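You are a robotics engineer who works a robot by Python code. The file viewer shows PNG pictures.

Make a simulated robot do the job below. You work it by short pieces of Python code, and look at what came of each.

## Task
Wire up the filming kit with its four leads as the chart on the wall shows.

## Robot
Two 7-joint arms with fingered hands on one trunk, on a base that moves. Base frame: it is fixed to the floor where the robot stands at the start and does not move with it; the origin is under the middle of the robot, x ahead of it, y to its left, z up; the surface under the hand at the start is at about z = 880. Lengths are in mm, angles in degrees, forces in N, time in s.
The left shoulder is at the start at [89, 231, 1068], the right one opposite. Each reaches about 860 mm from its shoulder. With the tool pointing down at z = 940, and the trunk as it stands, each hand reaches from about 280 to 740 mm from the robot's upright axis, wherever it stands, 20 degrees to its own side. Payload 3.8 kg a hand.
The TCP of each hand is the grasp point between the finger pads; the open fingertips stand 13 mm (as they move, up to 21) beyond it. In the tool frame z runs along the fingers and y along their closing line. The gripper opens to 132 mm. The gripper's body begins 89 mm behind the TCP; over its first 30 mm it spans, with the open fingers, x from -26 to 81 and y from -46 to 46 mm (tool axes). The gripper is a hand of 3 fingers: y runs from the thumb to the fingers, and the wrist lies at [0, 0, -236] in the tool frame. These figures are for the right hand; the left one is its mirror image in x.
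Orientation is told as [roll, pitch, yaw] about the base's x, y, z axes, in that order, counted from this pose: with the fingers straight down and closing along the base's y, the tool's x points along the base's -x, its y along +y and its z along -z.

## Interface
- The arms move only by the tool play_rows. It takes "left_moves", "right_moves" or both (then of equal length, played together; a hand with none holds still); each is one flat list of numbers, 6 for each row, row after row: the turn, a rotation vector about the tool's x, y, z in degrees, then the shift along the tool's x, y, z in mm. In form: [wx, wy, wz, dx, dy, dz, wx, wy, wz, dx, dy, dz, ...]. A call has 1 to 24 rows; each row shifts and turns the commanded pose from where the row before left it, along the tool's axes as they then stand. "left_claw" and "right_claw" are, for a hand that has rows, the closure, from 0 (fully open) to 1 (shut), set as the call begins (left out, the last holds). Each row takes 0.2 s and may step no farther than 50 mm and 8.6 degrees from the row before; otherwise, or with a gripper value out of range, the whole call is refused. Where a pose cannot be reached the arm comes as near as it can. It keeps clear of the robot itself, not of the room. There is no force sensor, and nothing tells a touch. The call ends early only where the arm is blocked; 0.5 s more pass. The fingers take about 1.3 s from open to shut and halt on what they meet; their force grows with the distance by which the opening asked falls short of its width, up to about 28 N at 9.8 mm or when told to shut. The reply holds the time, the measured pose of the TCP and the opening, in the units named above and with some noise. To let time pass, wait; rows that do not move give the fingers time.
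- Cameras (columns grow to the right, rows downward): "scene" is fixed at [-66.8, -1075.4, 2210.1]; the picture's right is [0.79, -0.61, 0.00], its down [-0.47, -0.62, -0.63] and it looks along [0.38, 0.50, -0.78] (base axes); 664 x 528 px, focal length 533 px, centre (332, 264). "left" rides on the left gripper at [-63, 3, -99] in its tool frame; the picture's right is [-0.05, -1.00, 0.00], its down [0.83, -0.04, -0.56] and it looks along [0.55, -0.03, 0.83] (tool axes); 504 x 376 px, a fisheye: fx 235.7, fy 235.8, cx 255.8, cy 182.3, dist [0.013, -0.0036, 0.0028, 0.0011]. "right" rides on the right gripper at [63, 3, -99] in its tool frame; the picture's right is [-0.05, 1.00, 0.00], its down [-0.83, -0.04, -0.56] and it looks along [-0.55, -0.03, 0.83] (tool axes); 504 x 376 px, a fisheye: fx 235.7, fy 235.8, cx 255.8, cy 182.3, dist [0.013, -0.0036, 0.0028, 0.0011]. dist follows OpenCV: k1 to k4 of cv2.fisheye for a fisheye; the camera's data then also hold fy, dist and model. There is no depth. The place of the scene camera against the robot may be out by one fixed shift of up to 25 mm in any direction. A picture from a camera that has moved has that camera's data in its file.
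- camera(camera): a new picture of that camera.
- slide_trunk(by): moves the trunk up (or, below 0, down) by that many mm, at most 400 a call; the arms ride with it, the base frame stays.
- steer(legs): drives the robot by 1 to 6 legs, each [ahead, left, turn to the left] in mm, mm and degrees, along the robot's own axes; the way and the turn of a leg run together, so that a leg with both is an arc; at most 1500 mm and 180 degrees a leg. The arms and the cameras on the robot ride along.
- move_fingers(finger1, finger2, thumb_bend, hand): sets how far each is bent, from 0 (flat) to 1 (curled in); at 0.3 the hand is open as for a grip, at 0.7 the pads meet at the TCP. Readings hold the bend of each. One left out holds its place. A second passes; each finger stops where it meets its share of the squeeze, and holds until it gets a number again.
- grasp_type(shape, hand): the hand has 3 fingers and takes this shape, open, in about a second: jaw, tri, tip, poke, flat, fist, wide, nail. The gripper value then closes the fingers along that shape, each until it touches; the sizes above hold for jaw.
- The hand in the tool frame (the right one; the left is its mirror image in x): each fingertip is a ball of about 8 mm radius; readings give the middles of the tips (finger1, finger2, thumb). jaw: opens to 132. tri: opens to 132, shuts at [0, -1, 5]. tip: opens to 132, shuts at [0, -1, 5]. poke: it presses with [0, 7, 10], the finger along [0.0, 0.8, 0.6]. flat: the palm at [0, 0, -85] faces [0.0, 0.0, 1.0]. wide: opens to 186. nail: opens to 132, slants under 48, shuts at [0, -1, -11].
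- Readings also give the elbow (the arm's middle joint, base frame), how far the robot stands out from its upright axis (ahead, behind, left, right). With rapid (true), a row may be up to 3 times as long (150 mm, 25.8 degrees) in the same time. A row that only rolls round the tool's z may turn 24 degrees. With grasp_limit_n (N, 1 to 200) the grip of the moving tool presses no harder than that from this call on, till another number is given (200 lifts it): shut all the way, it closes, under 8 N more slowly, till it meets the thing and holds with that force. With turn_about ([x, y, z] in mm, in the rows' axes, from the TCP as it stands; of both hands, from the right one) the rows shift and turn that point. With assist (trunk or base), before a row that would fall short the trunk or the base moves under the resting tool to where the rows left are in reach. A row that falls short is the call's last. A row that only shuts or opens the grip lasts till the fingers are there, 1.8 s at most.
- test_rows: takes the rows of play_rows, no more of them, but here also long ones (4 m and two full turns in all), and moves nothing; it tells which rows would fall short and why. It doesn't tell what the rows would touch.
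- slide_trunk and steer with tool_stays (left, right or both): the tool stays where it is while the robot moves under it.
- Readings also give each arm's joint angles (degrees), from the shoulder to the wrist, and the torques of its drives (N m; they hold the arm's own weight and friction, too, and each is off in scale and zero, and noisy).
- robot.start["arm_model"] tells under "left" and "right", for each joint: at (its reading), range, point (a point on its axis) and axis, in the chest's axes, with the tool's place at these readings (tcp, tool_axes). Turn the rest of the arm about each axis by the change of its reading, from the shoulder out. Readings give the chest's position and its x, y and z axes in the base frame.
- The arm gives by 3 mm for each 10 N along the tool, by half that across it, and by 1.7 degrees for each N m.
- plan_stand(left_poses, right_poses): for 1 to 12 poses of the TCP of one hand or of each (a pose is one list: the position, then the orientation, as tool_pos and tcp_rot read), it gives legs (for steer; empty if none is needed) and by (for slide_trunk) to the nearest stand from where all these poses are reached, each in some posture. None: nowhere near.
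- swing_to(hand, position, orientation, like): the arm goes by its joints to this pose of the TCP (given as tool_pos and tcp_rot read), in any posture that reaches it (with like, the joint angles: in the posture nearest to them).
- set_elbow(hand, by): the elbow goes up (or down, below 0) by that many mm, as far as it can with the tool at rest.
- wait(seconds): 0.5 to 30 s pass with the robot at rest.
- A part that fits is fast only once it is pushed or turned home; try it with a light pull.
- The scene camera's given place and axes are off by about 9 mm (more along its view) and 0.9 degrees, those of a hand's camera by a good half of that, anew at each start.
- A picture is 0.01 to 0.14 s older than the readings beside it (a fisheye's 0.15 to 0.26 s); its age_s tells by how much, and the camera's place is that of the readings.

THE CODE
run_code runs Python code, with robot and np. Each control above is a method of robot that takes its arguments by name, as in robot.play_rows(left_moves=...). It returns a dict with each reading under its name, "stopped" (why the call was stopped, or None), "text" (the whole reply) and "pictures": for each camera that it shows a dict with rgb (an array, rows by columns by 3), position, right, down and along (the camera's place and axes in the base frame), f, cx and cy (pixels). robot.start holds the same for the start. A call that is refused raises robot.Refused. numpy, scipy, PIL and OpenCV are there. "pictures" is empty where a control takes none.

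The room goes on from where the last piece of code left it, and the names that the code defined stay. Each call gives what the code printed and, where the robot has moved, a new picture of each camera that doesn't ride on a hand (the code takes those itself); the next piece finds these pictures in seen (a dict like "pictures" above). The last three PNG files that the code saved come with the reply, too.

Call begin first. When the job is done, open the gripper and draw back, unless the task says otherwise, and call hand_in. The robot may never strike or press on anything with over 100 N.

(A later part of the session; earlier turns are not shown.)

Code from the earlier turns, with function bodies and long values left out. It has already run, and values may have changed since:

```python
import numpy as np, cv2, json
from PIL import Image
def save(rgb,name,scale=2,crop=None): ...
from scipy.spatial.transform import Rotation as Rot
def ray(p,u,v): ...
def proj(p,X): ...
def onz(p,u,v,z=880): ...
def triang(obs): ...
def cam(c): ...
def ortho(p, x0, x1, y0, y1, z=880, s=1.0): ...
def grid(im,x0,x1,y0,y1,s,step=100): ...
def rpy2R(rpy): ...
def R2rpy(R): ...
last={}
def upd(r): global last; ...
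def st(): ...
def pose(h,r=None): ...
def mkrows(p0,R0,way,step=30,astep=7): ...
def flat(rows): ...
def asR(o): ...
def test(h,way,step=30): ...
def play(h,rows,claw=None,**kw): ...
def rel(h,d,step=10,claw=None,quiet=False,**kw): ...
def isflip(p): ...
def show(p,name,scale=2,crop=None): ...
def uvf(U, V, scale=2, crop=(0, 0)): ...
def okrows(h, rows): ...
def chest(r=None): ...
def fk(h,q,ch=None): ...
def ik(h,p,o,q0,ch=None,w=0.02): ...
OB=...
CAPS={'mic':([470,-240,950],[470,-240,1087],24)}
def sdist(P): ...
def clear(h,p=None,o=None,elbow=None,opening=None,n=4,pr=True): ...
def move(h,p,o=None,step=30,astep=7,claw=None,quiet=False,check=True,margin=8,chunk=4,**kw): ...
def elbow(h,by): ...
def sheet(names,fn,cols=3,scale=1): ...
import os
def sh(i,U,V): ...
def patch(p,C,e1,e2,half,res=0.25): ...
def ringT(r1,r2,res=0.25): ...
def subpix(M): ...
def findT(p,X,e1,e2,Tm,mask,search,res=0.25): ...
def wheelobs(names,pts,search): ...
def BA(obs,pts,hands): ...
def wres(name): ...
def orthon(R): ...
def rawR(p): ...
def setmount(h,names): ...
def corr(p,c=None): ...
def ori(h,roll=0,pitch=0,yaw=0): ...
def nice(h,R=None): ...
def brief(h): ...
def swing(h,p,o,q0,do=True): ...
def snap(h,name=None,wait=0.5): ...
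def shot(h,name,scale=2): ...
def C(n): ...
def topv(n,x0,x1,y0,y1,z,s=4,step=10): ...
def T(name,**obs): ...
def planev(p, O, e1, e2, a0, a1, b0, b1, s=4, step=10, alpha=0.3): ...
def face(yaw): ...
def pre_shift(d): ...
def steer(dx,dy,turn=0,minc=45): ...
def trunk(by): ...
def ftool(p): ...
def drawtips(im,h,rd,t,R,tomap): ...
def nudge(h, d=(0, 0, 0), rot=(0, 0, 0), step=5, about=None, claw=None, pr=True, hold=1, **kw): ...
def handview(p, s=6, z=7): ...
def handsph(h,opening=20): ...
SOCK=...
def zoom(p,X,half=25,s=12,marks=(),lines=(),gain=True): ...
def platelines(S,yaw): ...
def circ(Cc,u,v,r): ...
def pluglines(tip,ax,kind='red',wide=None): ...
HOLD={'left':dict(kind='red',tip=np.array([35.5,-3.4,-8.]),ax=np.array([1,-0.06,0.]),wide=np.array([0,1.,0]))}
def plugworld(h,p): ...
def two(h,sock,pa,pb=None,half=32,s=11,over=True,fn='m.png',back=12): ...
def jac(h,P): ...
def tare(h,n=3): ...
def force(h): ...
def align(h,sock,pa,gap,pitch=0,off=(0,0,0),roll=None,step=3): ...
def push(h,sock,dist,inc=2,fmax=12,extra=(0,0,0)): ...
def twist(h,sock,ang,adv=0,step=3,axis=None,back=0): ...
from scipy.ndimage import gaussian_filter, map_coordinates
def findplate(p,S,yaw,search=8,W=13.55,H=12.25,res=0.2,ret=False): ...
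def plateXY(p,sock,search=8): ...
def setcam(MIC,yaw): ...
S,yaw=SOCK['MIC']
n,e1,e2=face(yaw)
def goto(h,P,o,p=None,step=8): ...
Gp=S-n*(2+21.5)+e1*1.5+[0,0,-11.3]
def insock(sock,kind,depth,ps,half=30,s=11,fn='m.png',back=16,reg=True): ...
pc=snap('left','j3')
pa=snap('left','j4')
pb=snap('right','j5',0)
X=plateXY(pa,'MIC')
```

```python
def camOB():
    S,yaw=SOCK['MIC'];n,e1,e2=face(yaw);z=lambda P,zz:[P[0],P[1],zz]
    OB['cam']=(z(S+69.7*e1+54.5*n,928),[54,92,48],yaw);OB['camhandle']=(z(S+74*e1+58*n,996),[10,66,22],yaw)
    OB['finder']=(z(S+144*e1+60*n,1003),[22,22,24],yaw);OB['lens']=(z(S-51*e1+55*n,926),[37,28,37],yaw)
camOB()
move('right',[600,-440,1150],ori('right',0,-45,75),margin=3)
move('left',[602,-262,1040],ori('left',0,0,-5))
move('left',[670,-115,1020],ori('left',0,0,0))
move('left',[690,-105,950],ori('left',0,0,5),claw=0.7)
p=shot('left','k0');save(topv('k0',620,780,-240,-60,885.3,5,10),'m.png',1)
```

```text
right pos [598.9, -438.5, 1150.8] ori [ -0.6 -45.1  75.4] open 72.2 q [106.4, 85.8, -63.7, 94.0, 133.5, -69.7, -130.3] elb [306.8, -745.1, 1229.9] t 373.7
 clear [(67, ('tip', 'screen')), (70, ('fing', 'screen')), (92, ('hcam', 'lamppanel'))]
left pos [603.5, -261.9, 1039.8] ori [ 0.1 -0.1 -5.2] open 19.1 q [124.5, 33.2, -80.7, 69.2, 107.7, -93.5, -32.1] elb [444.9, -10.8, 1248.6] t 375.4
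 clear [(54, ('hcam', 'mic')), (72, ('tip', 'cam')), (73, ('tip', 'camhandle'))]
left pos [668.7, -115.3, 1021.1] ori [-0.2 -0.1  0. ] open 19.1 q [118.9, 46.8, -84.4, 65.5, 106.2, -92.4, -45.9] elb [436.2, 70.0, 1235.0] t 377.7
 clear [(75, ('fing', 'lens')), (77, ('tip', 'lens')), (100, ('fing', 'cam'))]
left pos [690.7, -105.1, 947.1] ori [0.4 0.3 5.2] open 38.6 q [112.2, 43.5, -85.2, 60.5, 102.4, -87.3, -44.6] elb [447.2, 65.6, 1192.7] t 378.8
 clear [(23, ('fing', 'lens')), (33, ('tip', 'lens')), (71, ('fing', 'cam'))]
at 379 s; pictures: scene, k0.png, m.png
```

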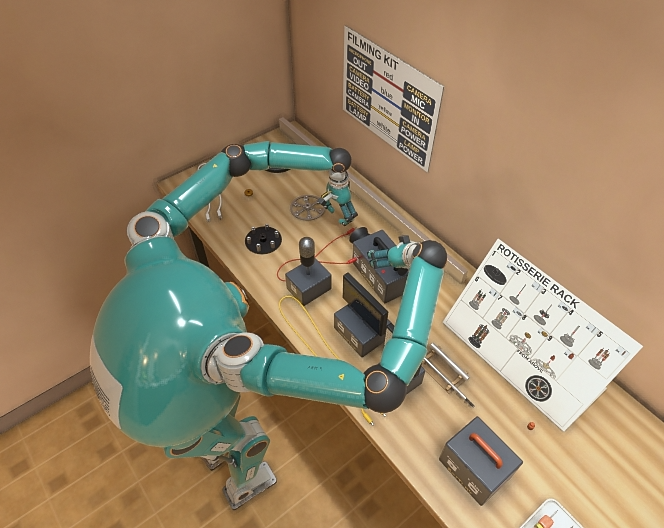

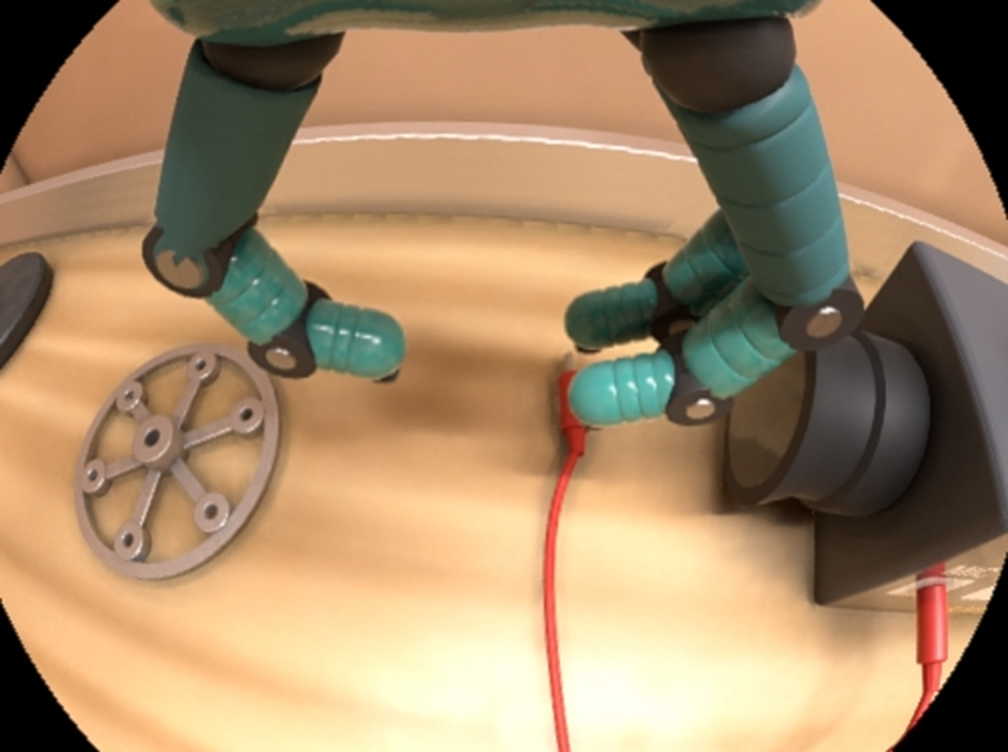

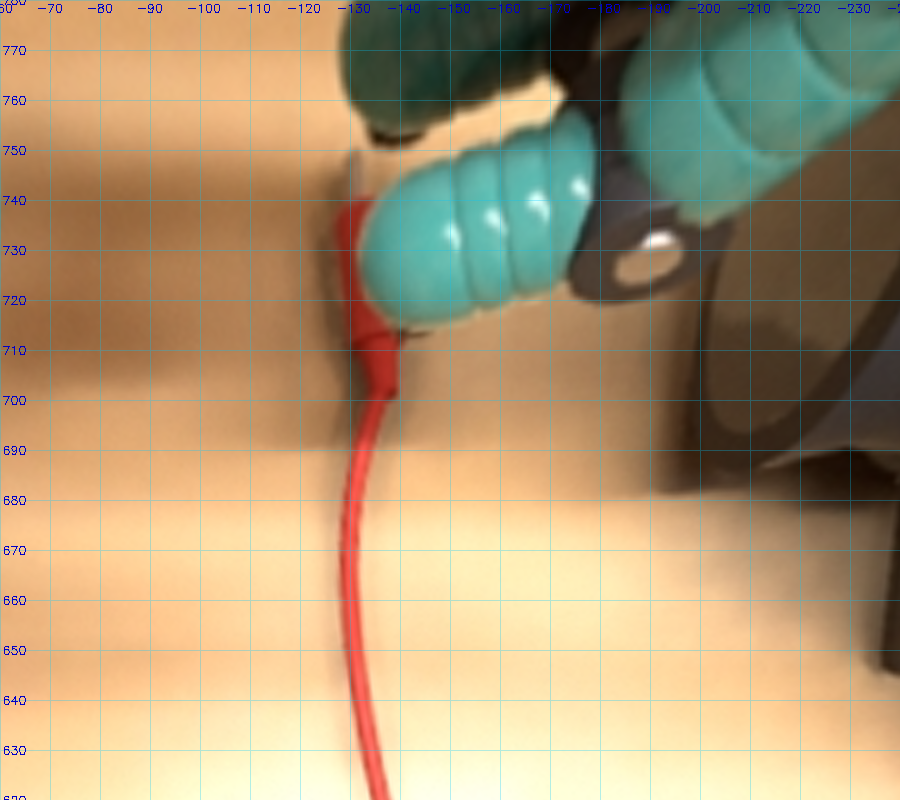

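```python
OB['lens']=([700,-218,926],[37,27,37],-6)
nudge('left',[0,8,0],pr=False)
upd(robot.grasp_type(shape='jaw',hand='left'));nudge('left',claw=0.85,hold=6)
o=ori('left',-4,0,4)
clear('left',[723,-132.7,897.5],o,False)
goto('left',[723,-130,925],o);goto('left',[723,-132.7,897.5],o,step=4);brief('left')
nudge('left',[-3,36,0],step=4)
nudge('left',[0,-3,0],step=4,pr=False)
goto('left',[705,-98,935],ori('left',0,0,8))
upd(robot.grasp_type(shape='nail',hand='left'));nudge('left',claw=0.84,hold=6,pr=False)
p=snap('left','k1');t,R=ftool(p);print(t);save(topv('k1',670,770,-150,-50,885.3,7,5),'m.png',1)
```

```text
left [691.0, -96.2, 948.0] [0.4 0.2 5.1] op 19.8 tq [18.15, 4.85, 5.37, -1.55, 0.04, 0.09, 0.0] tips [[-11.8, 17.1, 4.5], [12.3, 17.3, 5.3], [-0.1, -18.4, 3.4]]
 clear [(6, ('fing', 'lens')), (24, ('tip', 'lens')), (41, ('body', 'lens')), (61, ('hcam', 'lens'))]
left pos [723.8, -132.3, 895.5] ori [-4.2 -0.   3.8] open 19.8 q [107.1, 33.9, -82.7, 44.6, 101.2, -82.8, -53.5] elb [458.6, 21.3, 1153.6] t 389.4
left [719.4, -97.0, 897.0] [-4.2 -0.1  3.8] op 19.8 tq [18.27, 5.12, 4.99, -1.29, 0.08, 0.08, -0.03] tips [[-11.7, 18.0, 4.6], [12.3, 17.3, 5.3], [-0.1, -18.4, 3.4]]
[704.1 -99.3 935.1]
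at 400 s; pictures: scene, m.png
```

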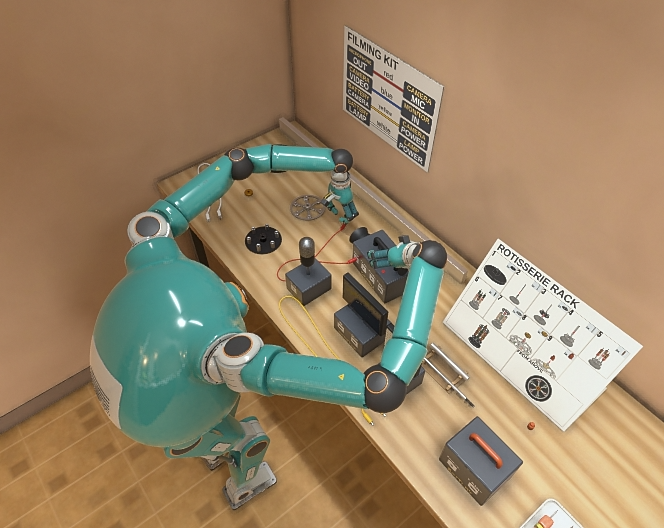

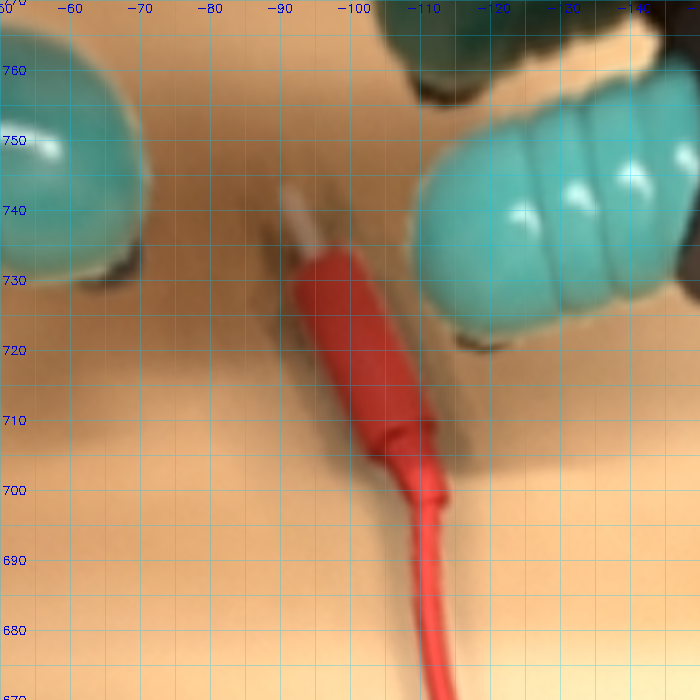

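```python
TZ=880.0
def down(h,zc,fz=1.3,maxd=5):
    # go down by 1 mm steps from zc+2 until a light touch
    for i in range(maxd+2):
        nudge(h,[0,0,-1],hold=2,pr=False);F=force(h)
        if F[2]<-fz: break
    print('touch',last[h+'_tool_pos'],F)
def pick(h,sh,yaw,behind=21.5,zc=876.3,name='pk',roll=0,N=5,lift=24,zv=-9):
    n,e1,e2=face(yaw);G=np.array([sh[0],sh[1],zc])-behind*n;o=ori(h,roll,0,yaw)
    clear(h,G,o,False,n=2)
    goto(h,G+[0,0,22],o);goto(h,G+[0,0,2.5],o,step=5);tare(h,2)
    down(h,zc);pa=snap(h,name+'a')
    nudge(h,claw=1.0,grasp_limit_n=N,hold=1,pr=False);pb=snap(h,name+'b');print(last[h+'_opening'],last[h+'_fingertips'])
    if lift: nudge(h,[0,0,lift],step=8,hold=2,pr=False)
    pc=snap(h,name+'c');print(last[h+'_opening'],last[h+'_fingertips'])
    save(np.hstack([handview(p,7,zv) for p in(pa,pb,pc)]),'m.png',1)
pick('left',[731,-96.6],24.2)
```

```text
clear [(22, ('fing', 'lens')), (44, ('tip', 'lens'))]
touch [711.9, -104.2, 875.8] [-0.2  0.1 -2.4]
7.5 [[-12.3, 9.5, -10.8], [11.8, 11.2, -12.0], [0.5, -12.6, -12.6]]
7.5 [[-12.4, 9.7, -12.1], [12.2, 10.3, -11.1], [0.5, -12.6, -12.6]]
at 410 s; pictures: scene, m.png
```

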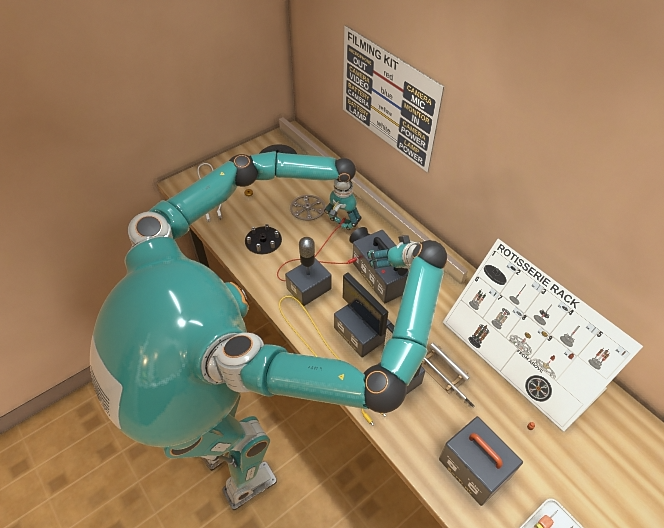

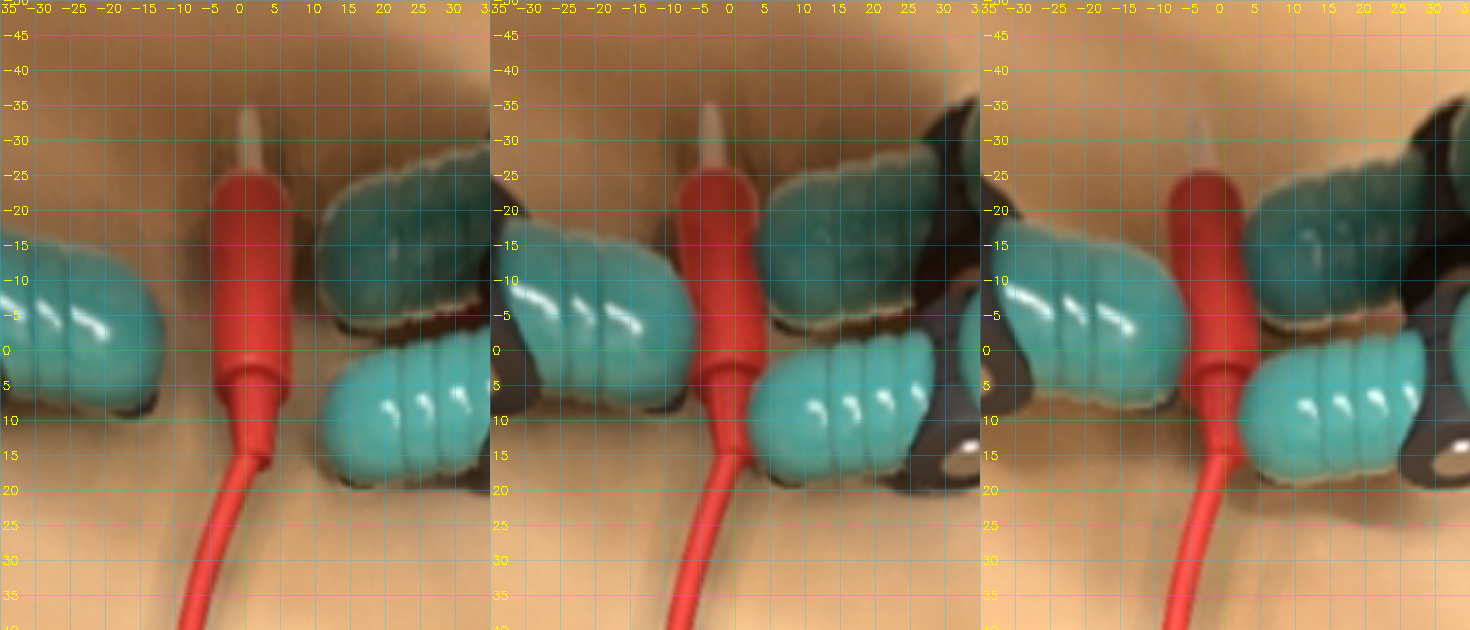

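```python
nudge('left',claw=1.0,grasp_limit_n=10,hold=1,pr=False)
move('left',[690,-105,960],ori('left',0,0,10),step=15)
move('right',[600,-480,1200],ori('right',0,-40,60))
steer(-100,0)
move('left',[400,-115,965],ori('left',0,0,0),step=20)
move('left',[372,-160,950],ori('left',0,0,-3),step=15)
move('left',[376,-241,925],ori('left',0,0,-3.5),step=15)
shot('left','k2')
```

```text
left pos [689.3, -104.4, 960.0] ori [ 0.1 -0.5 10. ] open 5.1 q [113.9, 44.8, -85.8, 62.2, 103.1, -87.3, -39.0] elb [443.2, 67.8, 1199.0] t 411.8
 clear [(42, ('fing', 'lens')), (51, ('tip', 'lens')), (83, ('fing', 'cam'))]
right pos [599.6, -479.0, 1199.8] ori [ -0.1 -40.3  59.8] open 72.2 q [119.0, 89.7, -68.5, 93.3, 126.9, -75.0, -113.1] elb [284.9, -747.5, 1256.5] t 412.9
 clear [(114, ('tip', 'screen')), (120, ('fing', 'screen')), (121, ('fing', 'board'))]
shift clearance [(40, ('fing', 'lens')), (107, ('tip', 'screen'))]
Traceback (most recent call last):
  File "code65", line 5, in <module>
    steer(-100,0)
    ~~~~~^^^^^^^^
  File "code38", line 9, in steer
    if pre_shift([dx,dy,0])<minc: raise RuntimeError('steer unsafe')
                                  ^^^^^^^^^^^^^^^^^^^^^^^^^^^^^^^^^^
RuntimeError: steer unsafe
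at 413 s; pictures: scene
```

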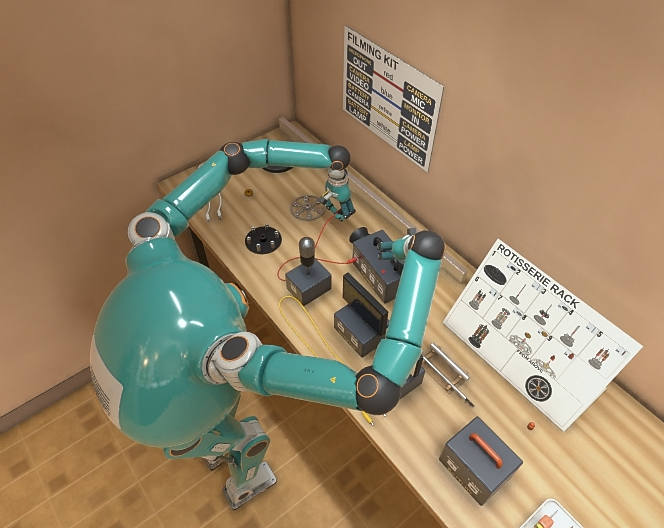

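```python
steer(-100,0,minc=30)
move('left',[400,-115,965],ori('left',0,0,0),step=20)
move('left',[372,-160,950],ori('left',0,0,-3),step=15)
move('left',[376,-241,925],ori('left',0,0,-3.5),step=15)
p=shot('left','k2')
```

```text
shift clearance [(40, ('fing', 'lens')), (107, ('tip', 'screen'))]
base [-35.9, -247.2, 0.2]
left pos [591.7, -104.5, 958.3] ori [ 0.2 -0.2 10.1] open 5.1 q [114.2, 44.9, -85.7, 62.2, 103.2, -87.5, -38.9] elb [344.4, 69.8, 1198.9] t 414.7
right pos [500.8, -478.7, 1199.5] ori [ -0.1 -40.2  59.9] open 72.2 q [118.9, 89.6, -68.5, 93.2, 126.8, -75.0, -113.2] elb [186.1, -747.1, 1257.2] t 414.7
left pos [398.5, -115.4, 963.6] ori [ 0.1 -0.2 -0.1] open 5.0 q [114.4, 64.3, -82.3, 115.8, 103.0, -83.2, -14.7] elb [295.5, 163.9, 1228.9] t 419.0
 clear [(51, ('fing', 'micbase')), (57, ('tip', 'micbase')), (59, ('fing', 'disc'))]
left pos [371.3, -160.3, 951.7] ori [-0.4  0.1 -2.8] open 5.0 q [115.4, 57.7, -83.1, 118.4, 102.0, -81.0, -8.4] elb [312.2, 133.3, 1224.4] t 420.4
 clear [(36, ('fing', 'micbase')), (37, ('tip', 'micbase')), (66, ('hbox', 'mic'))]
left pos [375.6, -240.4, 924.1] ori [ 0.2 -0.1 -3.7] open 5.0 q [116.7, 42.5, -84.8, 108.9, 99.5, -79.7, -3.6] elb [346.6, 50.7, 1212.1] t 422.5
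 clear [(27, ('fing', 'micbase')), (27, ('hbox', 'mic')), (27, ('tip', 'micbase'))]
at 423 s; pictures: scene, k2.png
```

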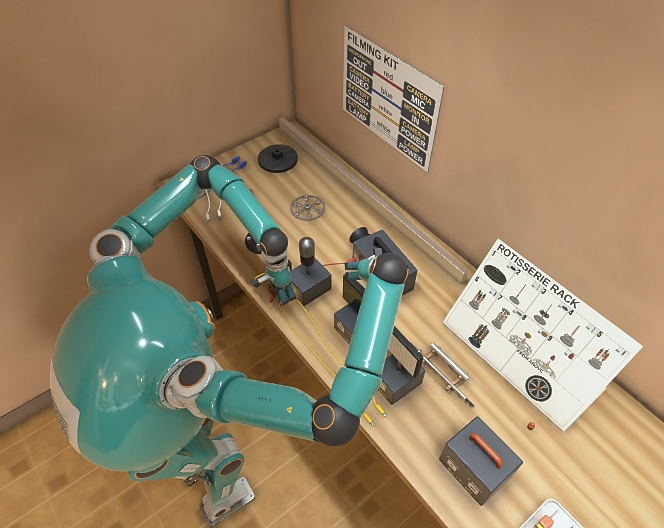

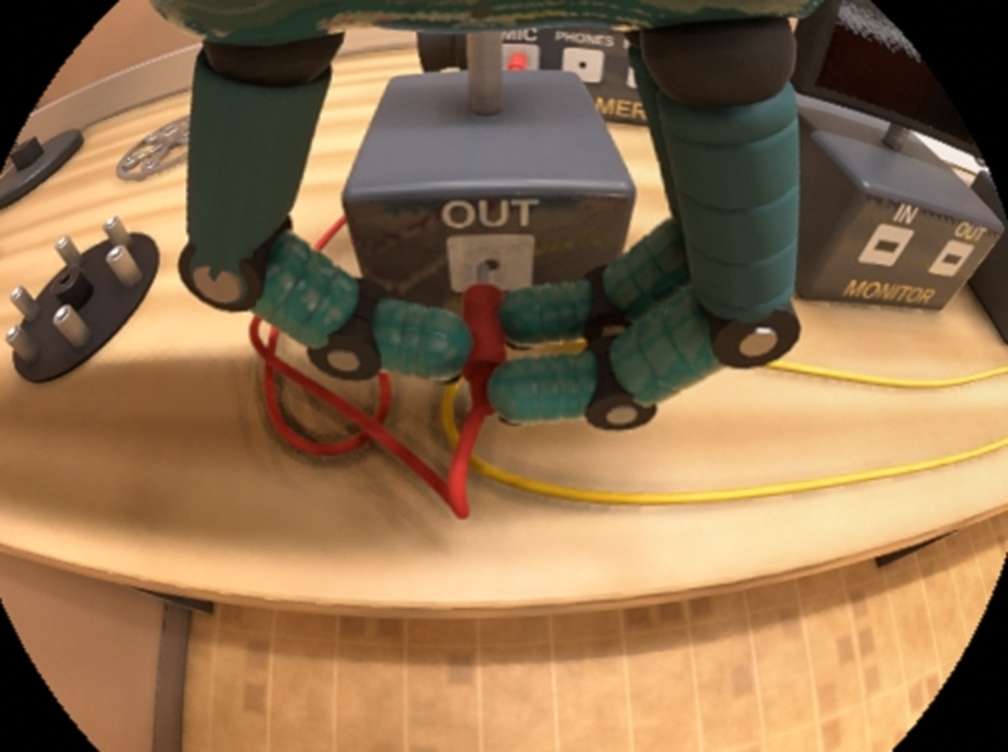

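```python
X=plateXY(p,'OUT');SOCK['OUT']=(X,0.)
HOLD['left']['tip']=np.array([35.0,-3.6,-7.8])
B=two('left','OUT',p,None,half=32,s=11,fn='m.png')
a=np.asarray(Image.open('m.png'));b=topv('k2',400,541,-300,-180,950,5,10)[:a.shape[0]]
save(np.hstack([a[:b.shape[0]],b]),'m.png',1)
```

```text
OUT shift [-0.5  0.5] score 5.3 [ 421.3 -241.7  923.8]
tip [ 411.3 -239.4  932.4] ax [1.0, -0.005, 0.002]
at 423 s; pictures: m.png
```

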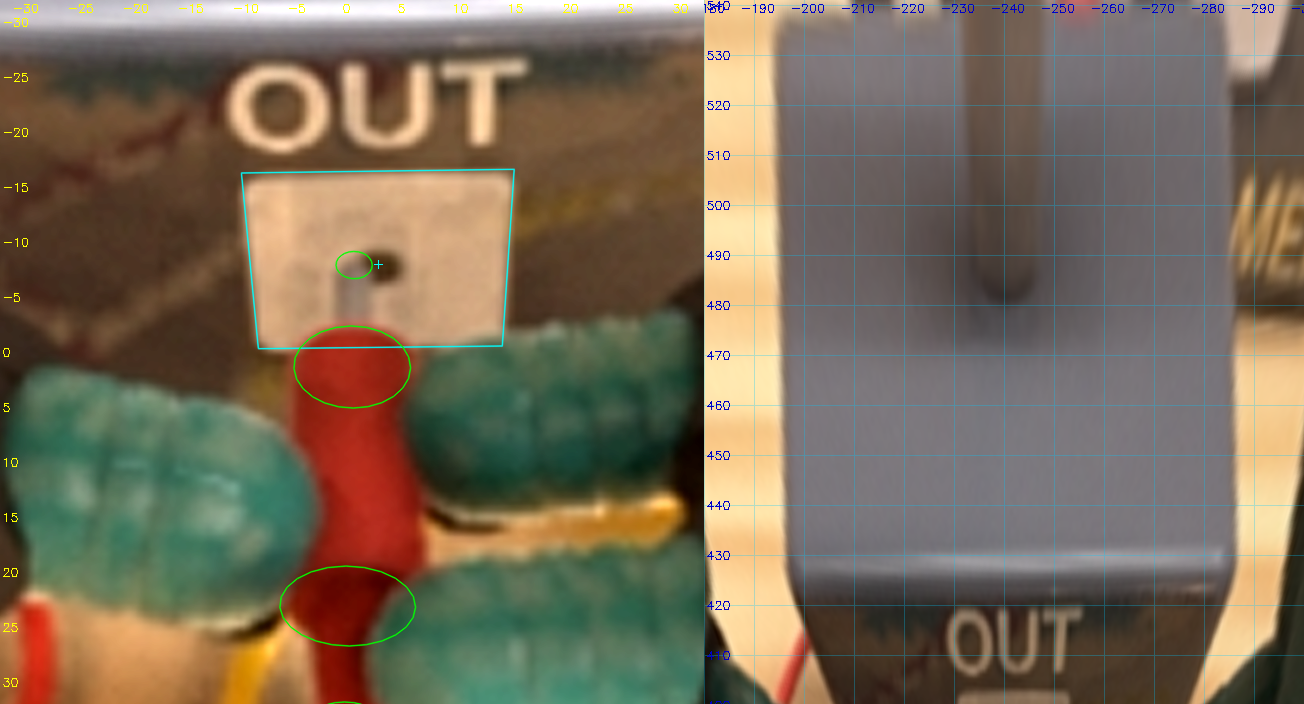

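```python
def reg(p,sock,search=5):
    X=plateXY(p,sock,search);SOCK[sock]=(X,SOCK[sock][1]);return X
SOCK['OUT']=(X,1.0);HOLD['left']['tip']=np.array([35.0,-3.5,-7.8])
align('left','OUT',p,3)
p=snap('left','k3');reg(p,'OUT');align('left','OUT',p,1.5)
p=snap('left','k4');reg(p,'OUT');two('left','OUT',p,None,half=25,s=12,fn='a.png')
tare('left',2)
push('left','OUT',7,inc=1.4,fmax=4.5)
p=snap('left','k5');reg(p,'OUT');two('left','OUT',p,None,half=25,s=12,fn='b.png')
def cat(*fs,fn='m.png'):
    save(np.hstack([np.asarray(Image.open(f)) for f in fs]),fn,1)
    for f in fs:
        if f!=fn: os.remove(f)
cat('a.png','b.png')
```

```text
shift [ 6.9 -2.3 -8.6] turn [-0.   0.1  1.3]
OUT shift [0.5 0.7] score 6.4 [ 420.4 -242.3  923.8]
shift [0.8 0.8 0.5] turn [-0.   0.1 -0. ]
OUT shift [-0.4 -1.6] score 5.6 [ 422.3 -241.8  923.8]
tip [ 418.9 -241.7  925.9] ax [1.0, 0.018, 0.003]
s 1.4 moved 1.3 F [0. 0. 0.] op 4.9
s 2.8 moved 2.1 F [1.1 0.5 1.4] op 4.8
s 4.2 moved 4.3 F [0.6 0.6 0.4] op 4.5
s 5.6 moved 5.7 F [1.8 0.7 0.5] op 4.5
s 7.0 moved 5.8 F [ 3.1  0.3 -0.1] op 4.5
OUT shift [0.5 1.1] score 4.7 [ 421.1 -242.3  923.8]
tip [ 424.9 -242.1  925. ] ax [1.0, 0.018, 0.002]
at 433 s; pictures: scene, m.png
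```

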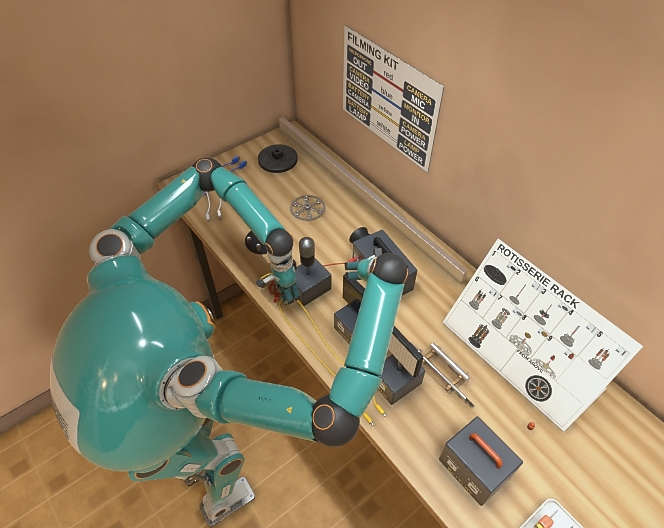

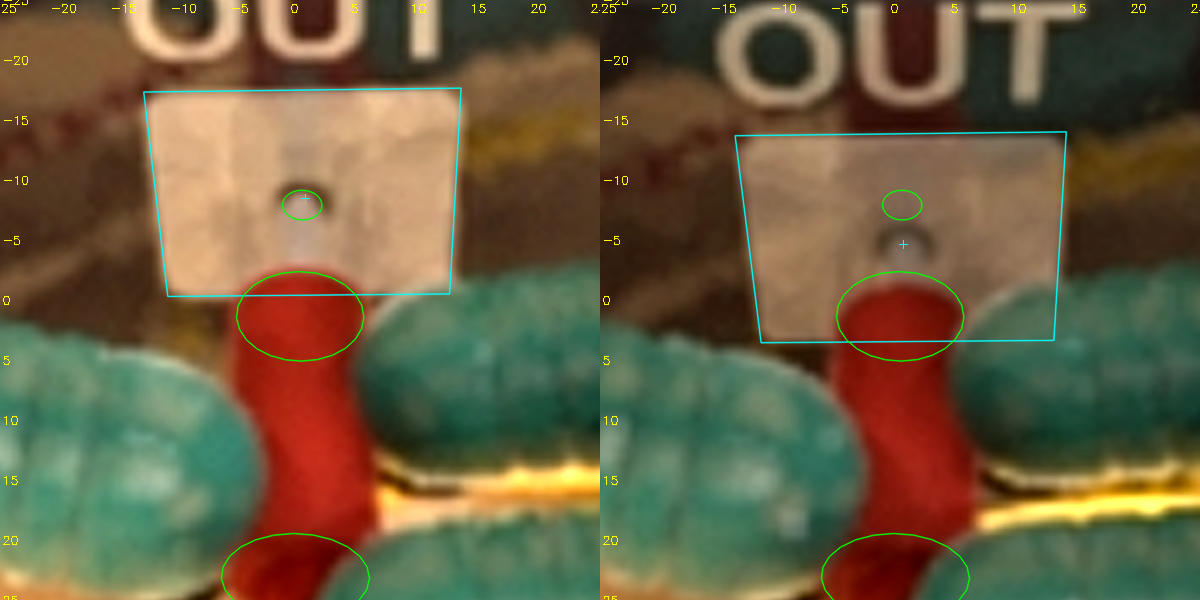

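```python
nudge('left',[0,0,-0.6],pr=False)
push('left','OUT',5,inc=1.25,fmax=5)
push('left','OUT',-1.5,inc=1.5,fmax=50)
nudge('left',claw=0.87,grasp_limit_n=200,hold=4,pr=False)
pa=snap('left','k6');reg(pa,'OUT');print(ftool(pa)[0])
insock('OUT','red',8,[pa])
```

```text
s 1.2 moved 0.1 F [3.4 0.6 0.4] op 4.5
s 2.5 moved 2.3 F [2.9 0.5 0.2] op 4.5
s 3.8 moved 3.4 F [ 3.5  0.2 -0.6] op 4.5
s 5.0 moved 5.5 F [ 4.9  0.4 -0. ] op 4.5
s -1.5 moved -0.3 F [0.8 0.9 1.3] op 4.5
OUT shift [-0.7 -1.7] score 5.2 [ 422.9 -241.5  923.8]
[ 394.8 -243.   917.2]
OUT shift [-0.  -0.1] score 4.8 [ 422.9 -241.5  923.8]
at 439 s; pictures: scene, m.png
```

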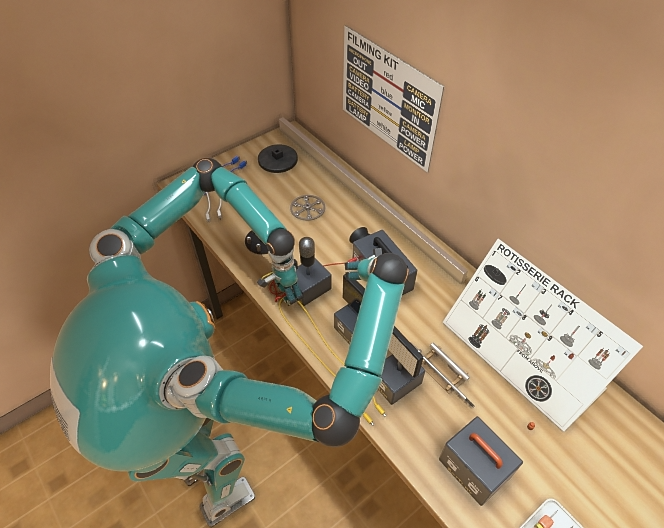

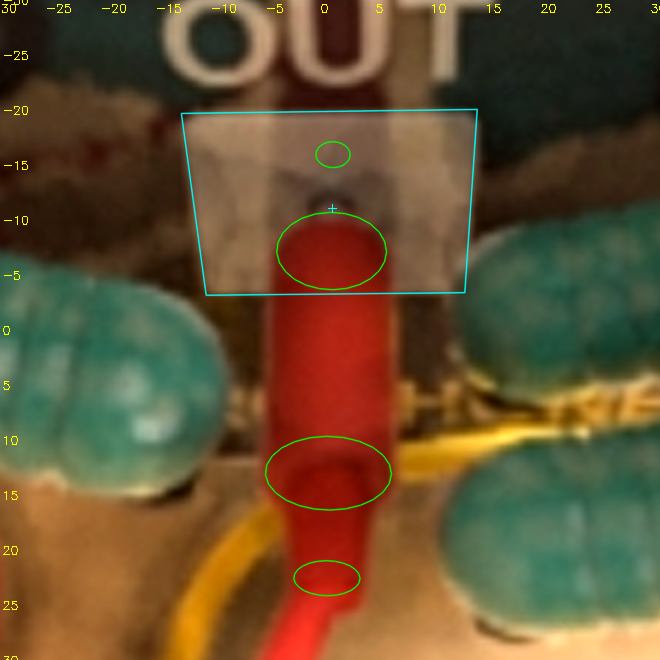

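```python
def pushc(h,sock,dist,inc=1,fmax=13,k=0.15,look=3):
    S,yaw=SOCK[sock];n,e1,e2=face(yaw);s=0;p0=pose(h)[0];F=force(h);i=0
    while s<dist-1e-6:
        lat=np.zeros(3)
        for e in(e1,e2):
            f=F@e
            if abs(f)>1.0: lat-=e*np.clip(k*f,-0.4,0.4)
        nudge(h,n*inc+lat,step=2,hold=1,pr=False);s+=inc;i+=1
        F=force(h);print('s %.1f moved %.1f'%(s,(pose(h)[0]-p0)@n),'F',F,'op',last[h+'_opening'])
        if last.get('stopped') or F@n>fmax: break
        if look and i%look==0:
            X=plateXY(snap(h),sock,6)
            if (X-S)@n>3: print('box slides');break
    return s
SOCK['OUT']=(np.array([421.9,-241.8,923.8]),1.0);S,yaw=SOCK['OUT'];n,e1,e2=face(yaw)
goto('left',S-n*(7+22.3)+e1*1.5+[0,0,-11.8],ori('left',0,0,yaw-3),p=pa,step=3)
tare('left',2);nudge('left',claw=1.0,grasp_limit_n=200,hold=4,pr=False);nudge('left',[0,0,0.7],pr=False)
pa=snap('left','k7');print(force('left'),ftool(pa)[0])
pushc('left','OUT',13,fmax=12)
pb=snap('left','k8');print(ftool(pb)[0]);insock('OUT','red',14,[pa,pb])
```

```text
[ 0.7 -0.8  0.5] [ 392.  -243.2  910.4]
s 1.0 moved 0.1 F [ 2.3 -1.4  1.2] op 6.1
s 2.0 moved 0.3 F [ 4.6 -1.5  0.7] op 6.0
s 3.0 moved 0.5 F [ 5.7 -0.8  0.5] op 6.0
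OUT shift [-0.2 -0.4] score 4.9 [ 422.3 -241.5  923.8]
s 4.0 moved 1.9 F [ 6.2 -1.   1. ] op 6.0
s 5.0 moved 2.2 F [ 7.  -0.3  0.6] op 6.0
s 6.0 moved 2.7 F [ 7.1 -0.1  0.3] op 6.0
OUT shift [ 0.8 -1.3] score 5.2 [ 423.4 -242.5  923.8]
s 7.0 moved 2.4 F [ 6.9 -0.1  0.2] op 6.0
s 8.0 moved 3.7 F [ 7.3 -0.1  0.3] op 6.0
s 9.0 moved 4.9 F [ 6.7 -0.1  0.3] op 6.0
OUT shift [ 1.  -2.8] score 4.9 [ 425.  -242.6  923.8]
box slides
[ 396.7 -243.7  911.2]
OUT shift [-0.1  0.9] score 4.9 [ 420.9 -241.7  923.8]
OUT shift [ 1.  -2.8] score 4.8 [ 425.  -242.6  923.8]
at 450 s; pictures: scene, m.png
```

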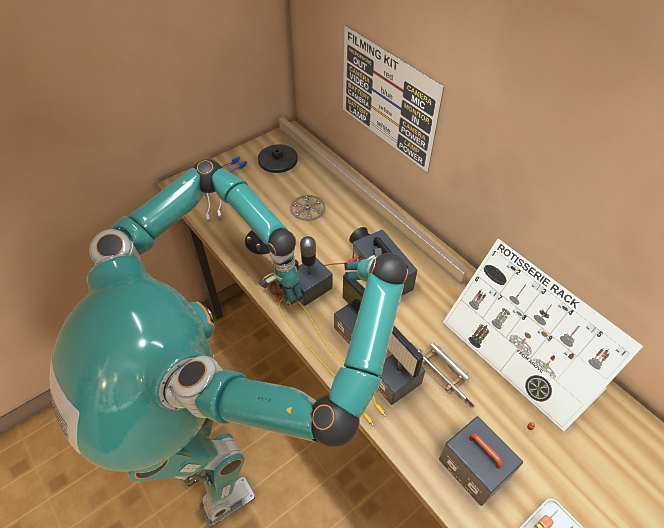

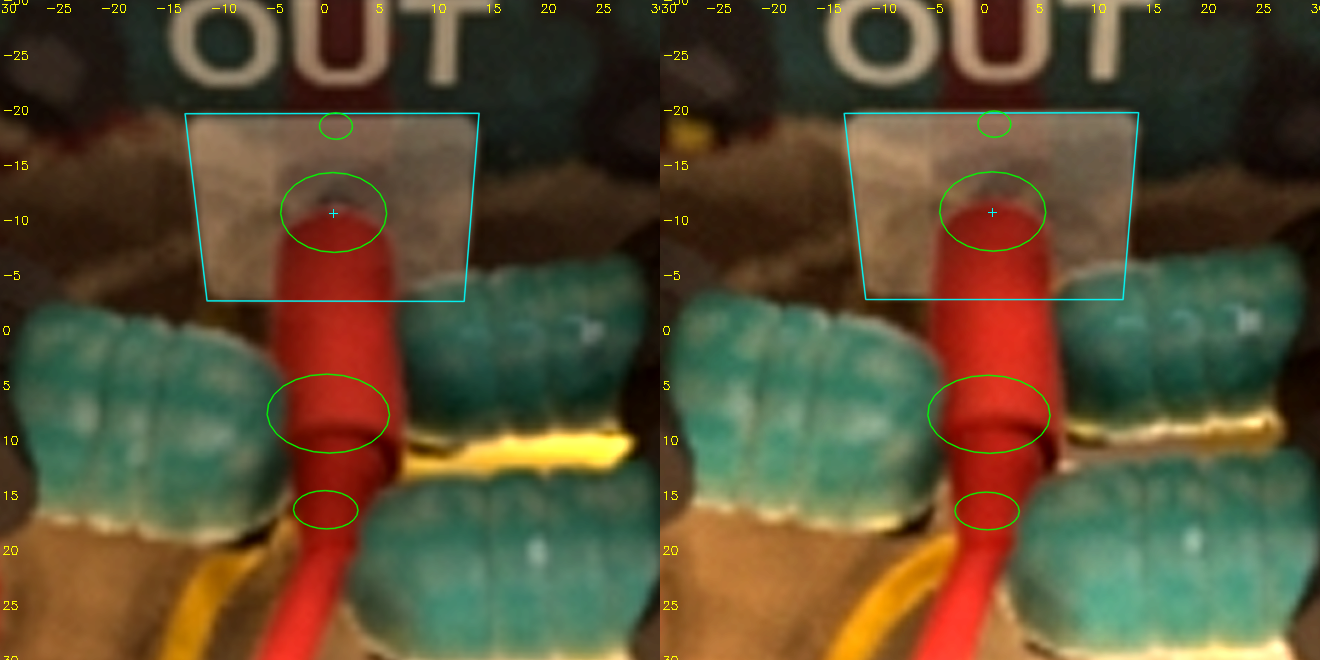

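```python
push('left','OUT',-3,inc=1.5,fmax=50)
def micOB():
    S,yaw=SOCK['OUT'];n,e1,e2=face(yaw);c=S+54.5*n
    OB['micbase']=([c[0],c[1],916],[55,44.5,36.5],yaw);CAPS['mic']=([c[0],c[1],950],[c[0],c[1],1087],24)
SOCK['OUT']=(np.array([425.,-242.6,923.8]),1.0);micOB()
def handgap():
    L={}
    for h in('left','right'):
        p,R=pose(h);l=[(p+R@np.array(c,float),r) for nm,c,r in handsph(h,last[h+'_opening'])]
        e=np.array(last[h+'_elbow']);w=p+R@np.array([0,0,-236.]);l+=[(e+t*(w-e),46) for t in np.linspace(0,1,8)]
        L[h]=(np.array([x[0] for x in l]),np.array([x[1] for x in l]))
    D=np.linalg.norm(L['left'][0][:,None]-L['right'][0][None],axis=2)-L['left'][1][:,None]-L['right'][1][None]
    print('hand gap',round(D.min()))
o=ori('right',20,0,0);P=np.array([566,-264,947.])
print(ik('right',P,o,last['right_joint angles']));clear('right',P,o,False,5);clear('right',P-[10,0,0],o,False,5)
move('right',[570,-320,1150],ori('right',15,-5,10),claw=0.96,grasp_limit_n=200);handgap()
move('right',[570,-285,1050],o,step=20);handgap()
move('right',P,o,step=12);handgap();p=shot('right','k9')
```

```text
s -1.5 moved 0.0 F [ 6.1 -0.4  0.2] op 6.0
s -3.0 moved -0.2 F [ 2.3 -0.   0.1] op 5.7
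(array([104.7,  40.3, -69.5,  67.8, 102.9, -78.4, -40.9]), np.float64(0.00030649485900516706), array([ 352.4, -553.2, 1150.1]))
 clear [(11, ('tip', 'micbase')), (15, ('fing', 'micbase')), (23, ('hcam', 'mic')), (42, ('fing', 'mic'))]
 clear [(1, ('tip', 'micbase')), (8, ('fing', 'micbase')), (21, ('hcam', 'mic')), (32, ('fing', 'mic'))]
right pos [570.2, -322.2, 1150.3] ori [15.1 -5.   9.8] open 6.2 q [130.5, 45.2, -82.2, 53.5, 120.2, -94.2, -59.8] elb [324.3, -538.5, 1287.6] t 453.9
 clear [(89, ('tip', 'mic')), (92, ('fing', 'mic')), (93, ('tip', 'screen'))]
hand gap 114
right pos [569.2, -284.9, 1048.8] ori [19.6 -0.2  0.2] open 6.2 q [123.8, 45.4, -86.4, 63.6, 122.8, -79.9, -46.6] elb [336.0, -553.0, 1243.9] t 455.7
 clear [(47, ('fing', 'mic')), (50, ('tip', 'mic')), (56, ('fing', 'screen'))]
hand gap 68
right pos [567.0, -263.8, 948.4] ori [20.   0.2 -0.2] open 6.2 q [115.5, 42.3, -89.3, 67.9, 118.9, -68.6, -44.7] elb [347.5, -549.5, 1199.8] t 458.3
 clear [(12, ('tip', 'micbase')), (17, ('fing', 'micbase')), (23, ('hcam', 'mic'))]
hand gap 60
at 459 s; pictures: scene, k9.png
```

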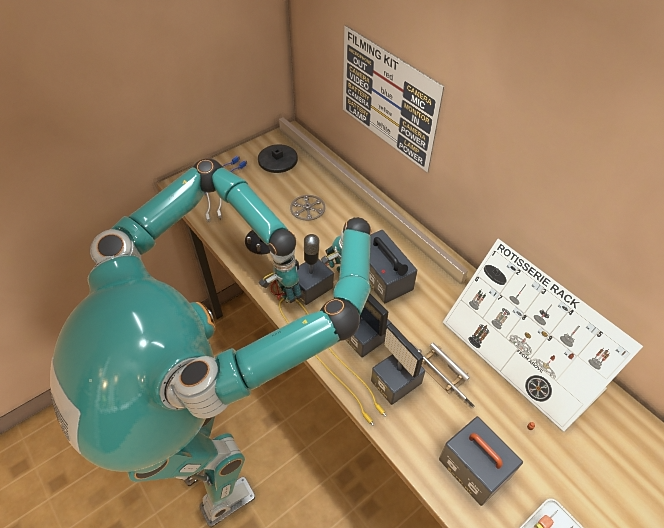

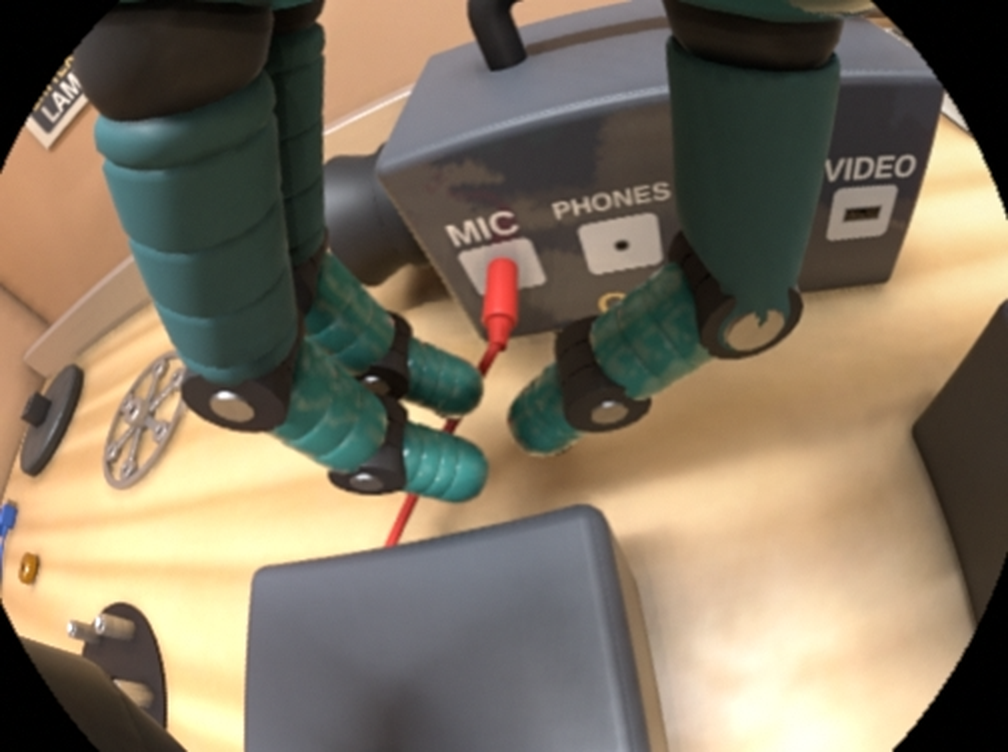

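```python
nudge('right',[-5,3,-6],pr=False);tare('right',2)
for i in range(12):
    nudge('right',[-1.2,0,0],pr=False);F=force('right')
    if F[0]<-4: break
print('backstop',last['right_tool_pos'],F)
S,yaw=SOCK['OUT'];n,e1,e2=face(yaw)
nudge('left',rot=[0,0,-1.5],about=S+4*n,pr=False)
pa=snap('left','k10');print(force('left'))
pushc('left','OUT',12,fmax=14,look=0);print('right',force('right'))
pb=snap('left','k11');print(ftool(pb)[0]);insock('OUT','red',14,[pa,pb])
```

```text
backstop [556.8, -261.2, 941.1] [-4.4 -0.2  1.6]
[ 2.6 -0.1  6.5]
s 1.0 moved 0.3 F [ 3.8 -0.4  5.6] op 0.0
s 2.0 moved 1.4 F [ 4.  -0.   6.3] op 0.0
s 3.0 moved 2.0 F [ 4.4 -0.2  5.8] op 0.0
s 4.0 moved 2.4 F [ 4.4 -0.1  5.7] op 0.0
s 5.0 moved 4.9 F [ 4.3 -0.2  5.7] op 0.0
s 6.0 moved 5.0 F [4.2 0.  6.2] op 0.0
s 7.0 moved 6.7 F [ 4.4 -0.2  5.7] op 0.0
s 8.0 moved 7.4 F [ 4.2 -0.2  5.9] op 0.0
s 9.0 moved 8.9 F [ 3.9 -0.2  6. ] op 0.0
s 10.0 moved 8.0 F [3.9 0.3 7.2] op 0.0
s 11.0 moved 10.4 F [5.4 0.3 5.4] op 0.0
s 12.0 moved 10.7 F [ 6.4 -0.1  5.4] op 0.0
right [-3.9 -0.2 -0.9]
[ 408.4 -243.1  905.4]
OUT shift [ 3.8 -5. ] score 2.5 [ 431.  -246.6  923.8]
OUT shift [ 5. -5.] score 1.2 [ 430.6 -247.8  923.8]
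at 474 s; pictures: scene, m.png
```

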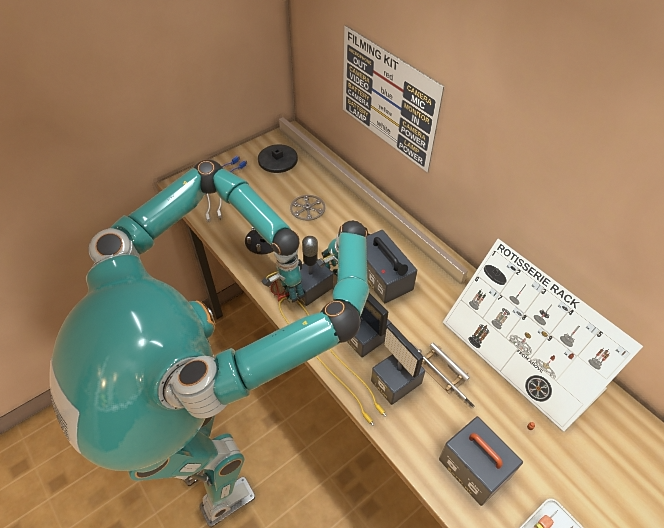

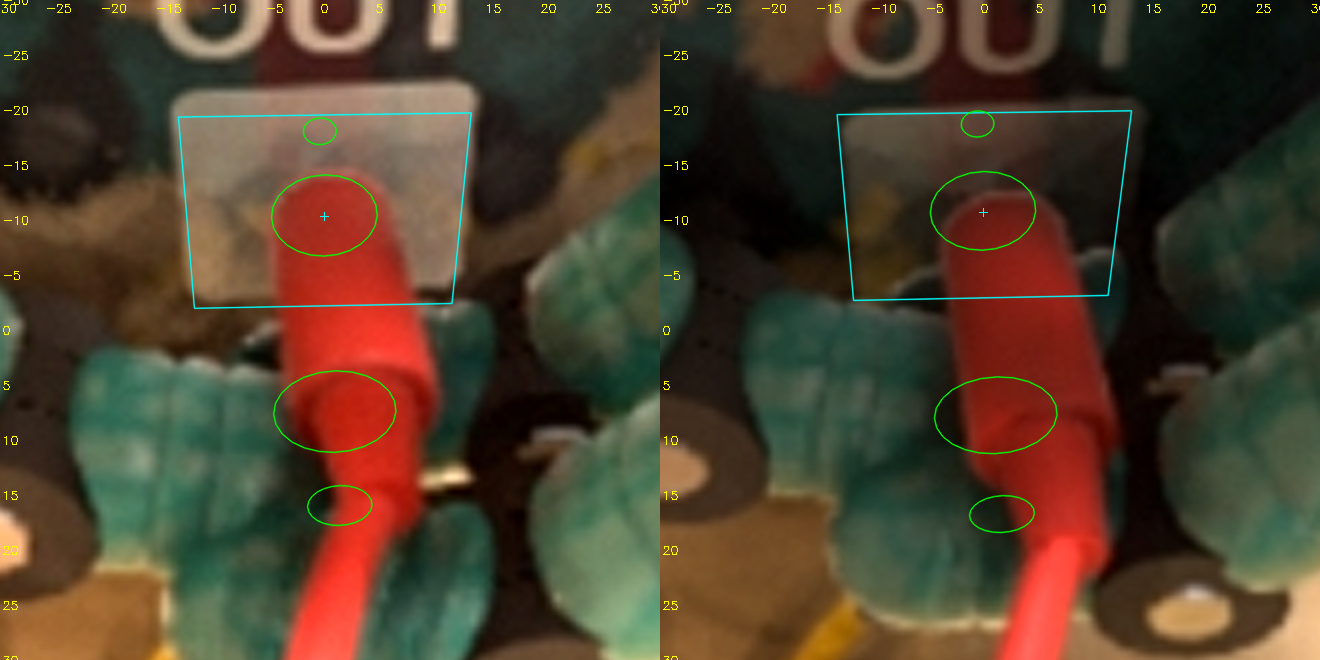

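```python
nudge('right',[4,0,0],pr=False)
for i in range(8):
    nudge('left',[-0.7,0,-1.5],pr=False);F=force('left');print(last['left_tool_pos'],F)
    if F[2]<0.7: break
nudge('left',[-4,0,-2],pr=False)
nudge('left',claw=0.75,hold=8)
nudge('left',[-8,0,28],step=6)
p=shot('left','k12');plateXY(p,'OUT',10);save(topv('k12',400,560,-310,-170,952,5,10),'m.png',1)
```

```text
[409.1, -242.6, 904.6] [5.1 0.3 3.9]
[406.8, -241.9, 901.3] [4.2 0.3 4. ]
[407.0, -242.6, 902.5] [3.4 0.4 3.5]
[407.4, -242.4, 901.3] [2.6 0.5 1.1]
[408.4, -241.5, 898.5] [ 0.8 -0.6 -0.8]
left [403.8, -241.4, 898.4] [-0.1  0.5 -3.6] op 31.7 tq [15.31, 4.19, 6.34, -1.16, 0.04, 0.1, -0.01] tips [[-11.7, 23.8, -10.9], [12.2, 25.9, -11.1], [0.5, -25.5, -12.5]]
left [394.8, -241.7, 926.4] [-0.1  0.5 -3.6] op 31.7 tq [15.25, 4.53, 6.37, -0.98, 0.06, 0.05, 0.02] tips [[-11.7, 23.8, -10.9], [12.2, 25.9, -11.1], [0.5, -25.5, -12.5]]
OUT shift [ 5.4 -1.6] score 5.3 [ 426.7 -248.1  923.8]
at 483 s; pictures: scene, k12.png, m.png
```

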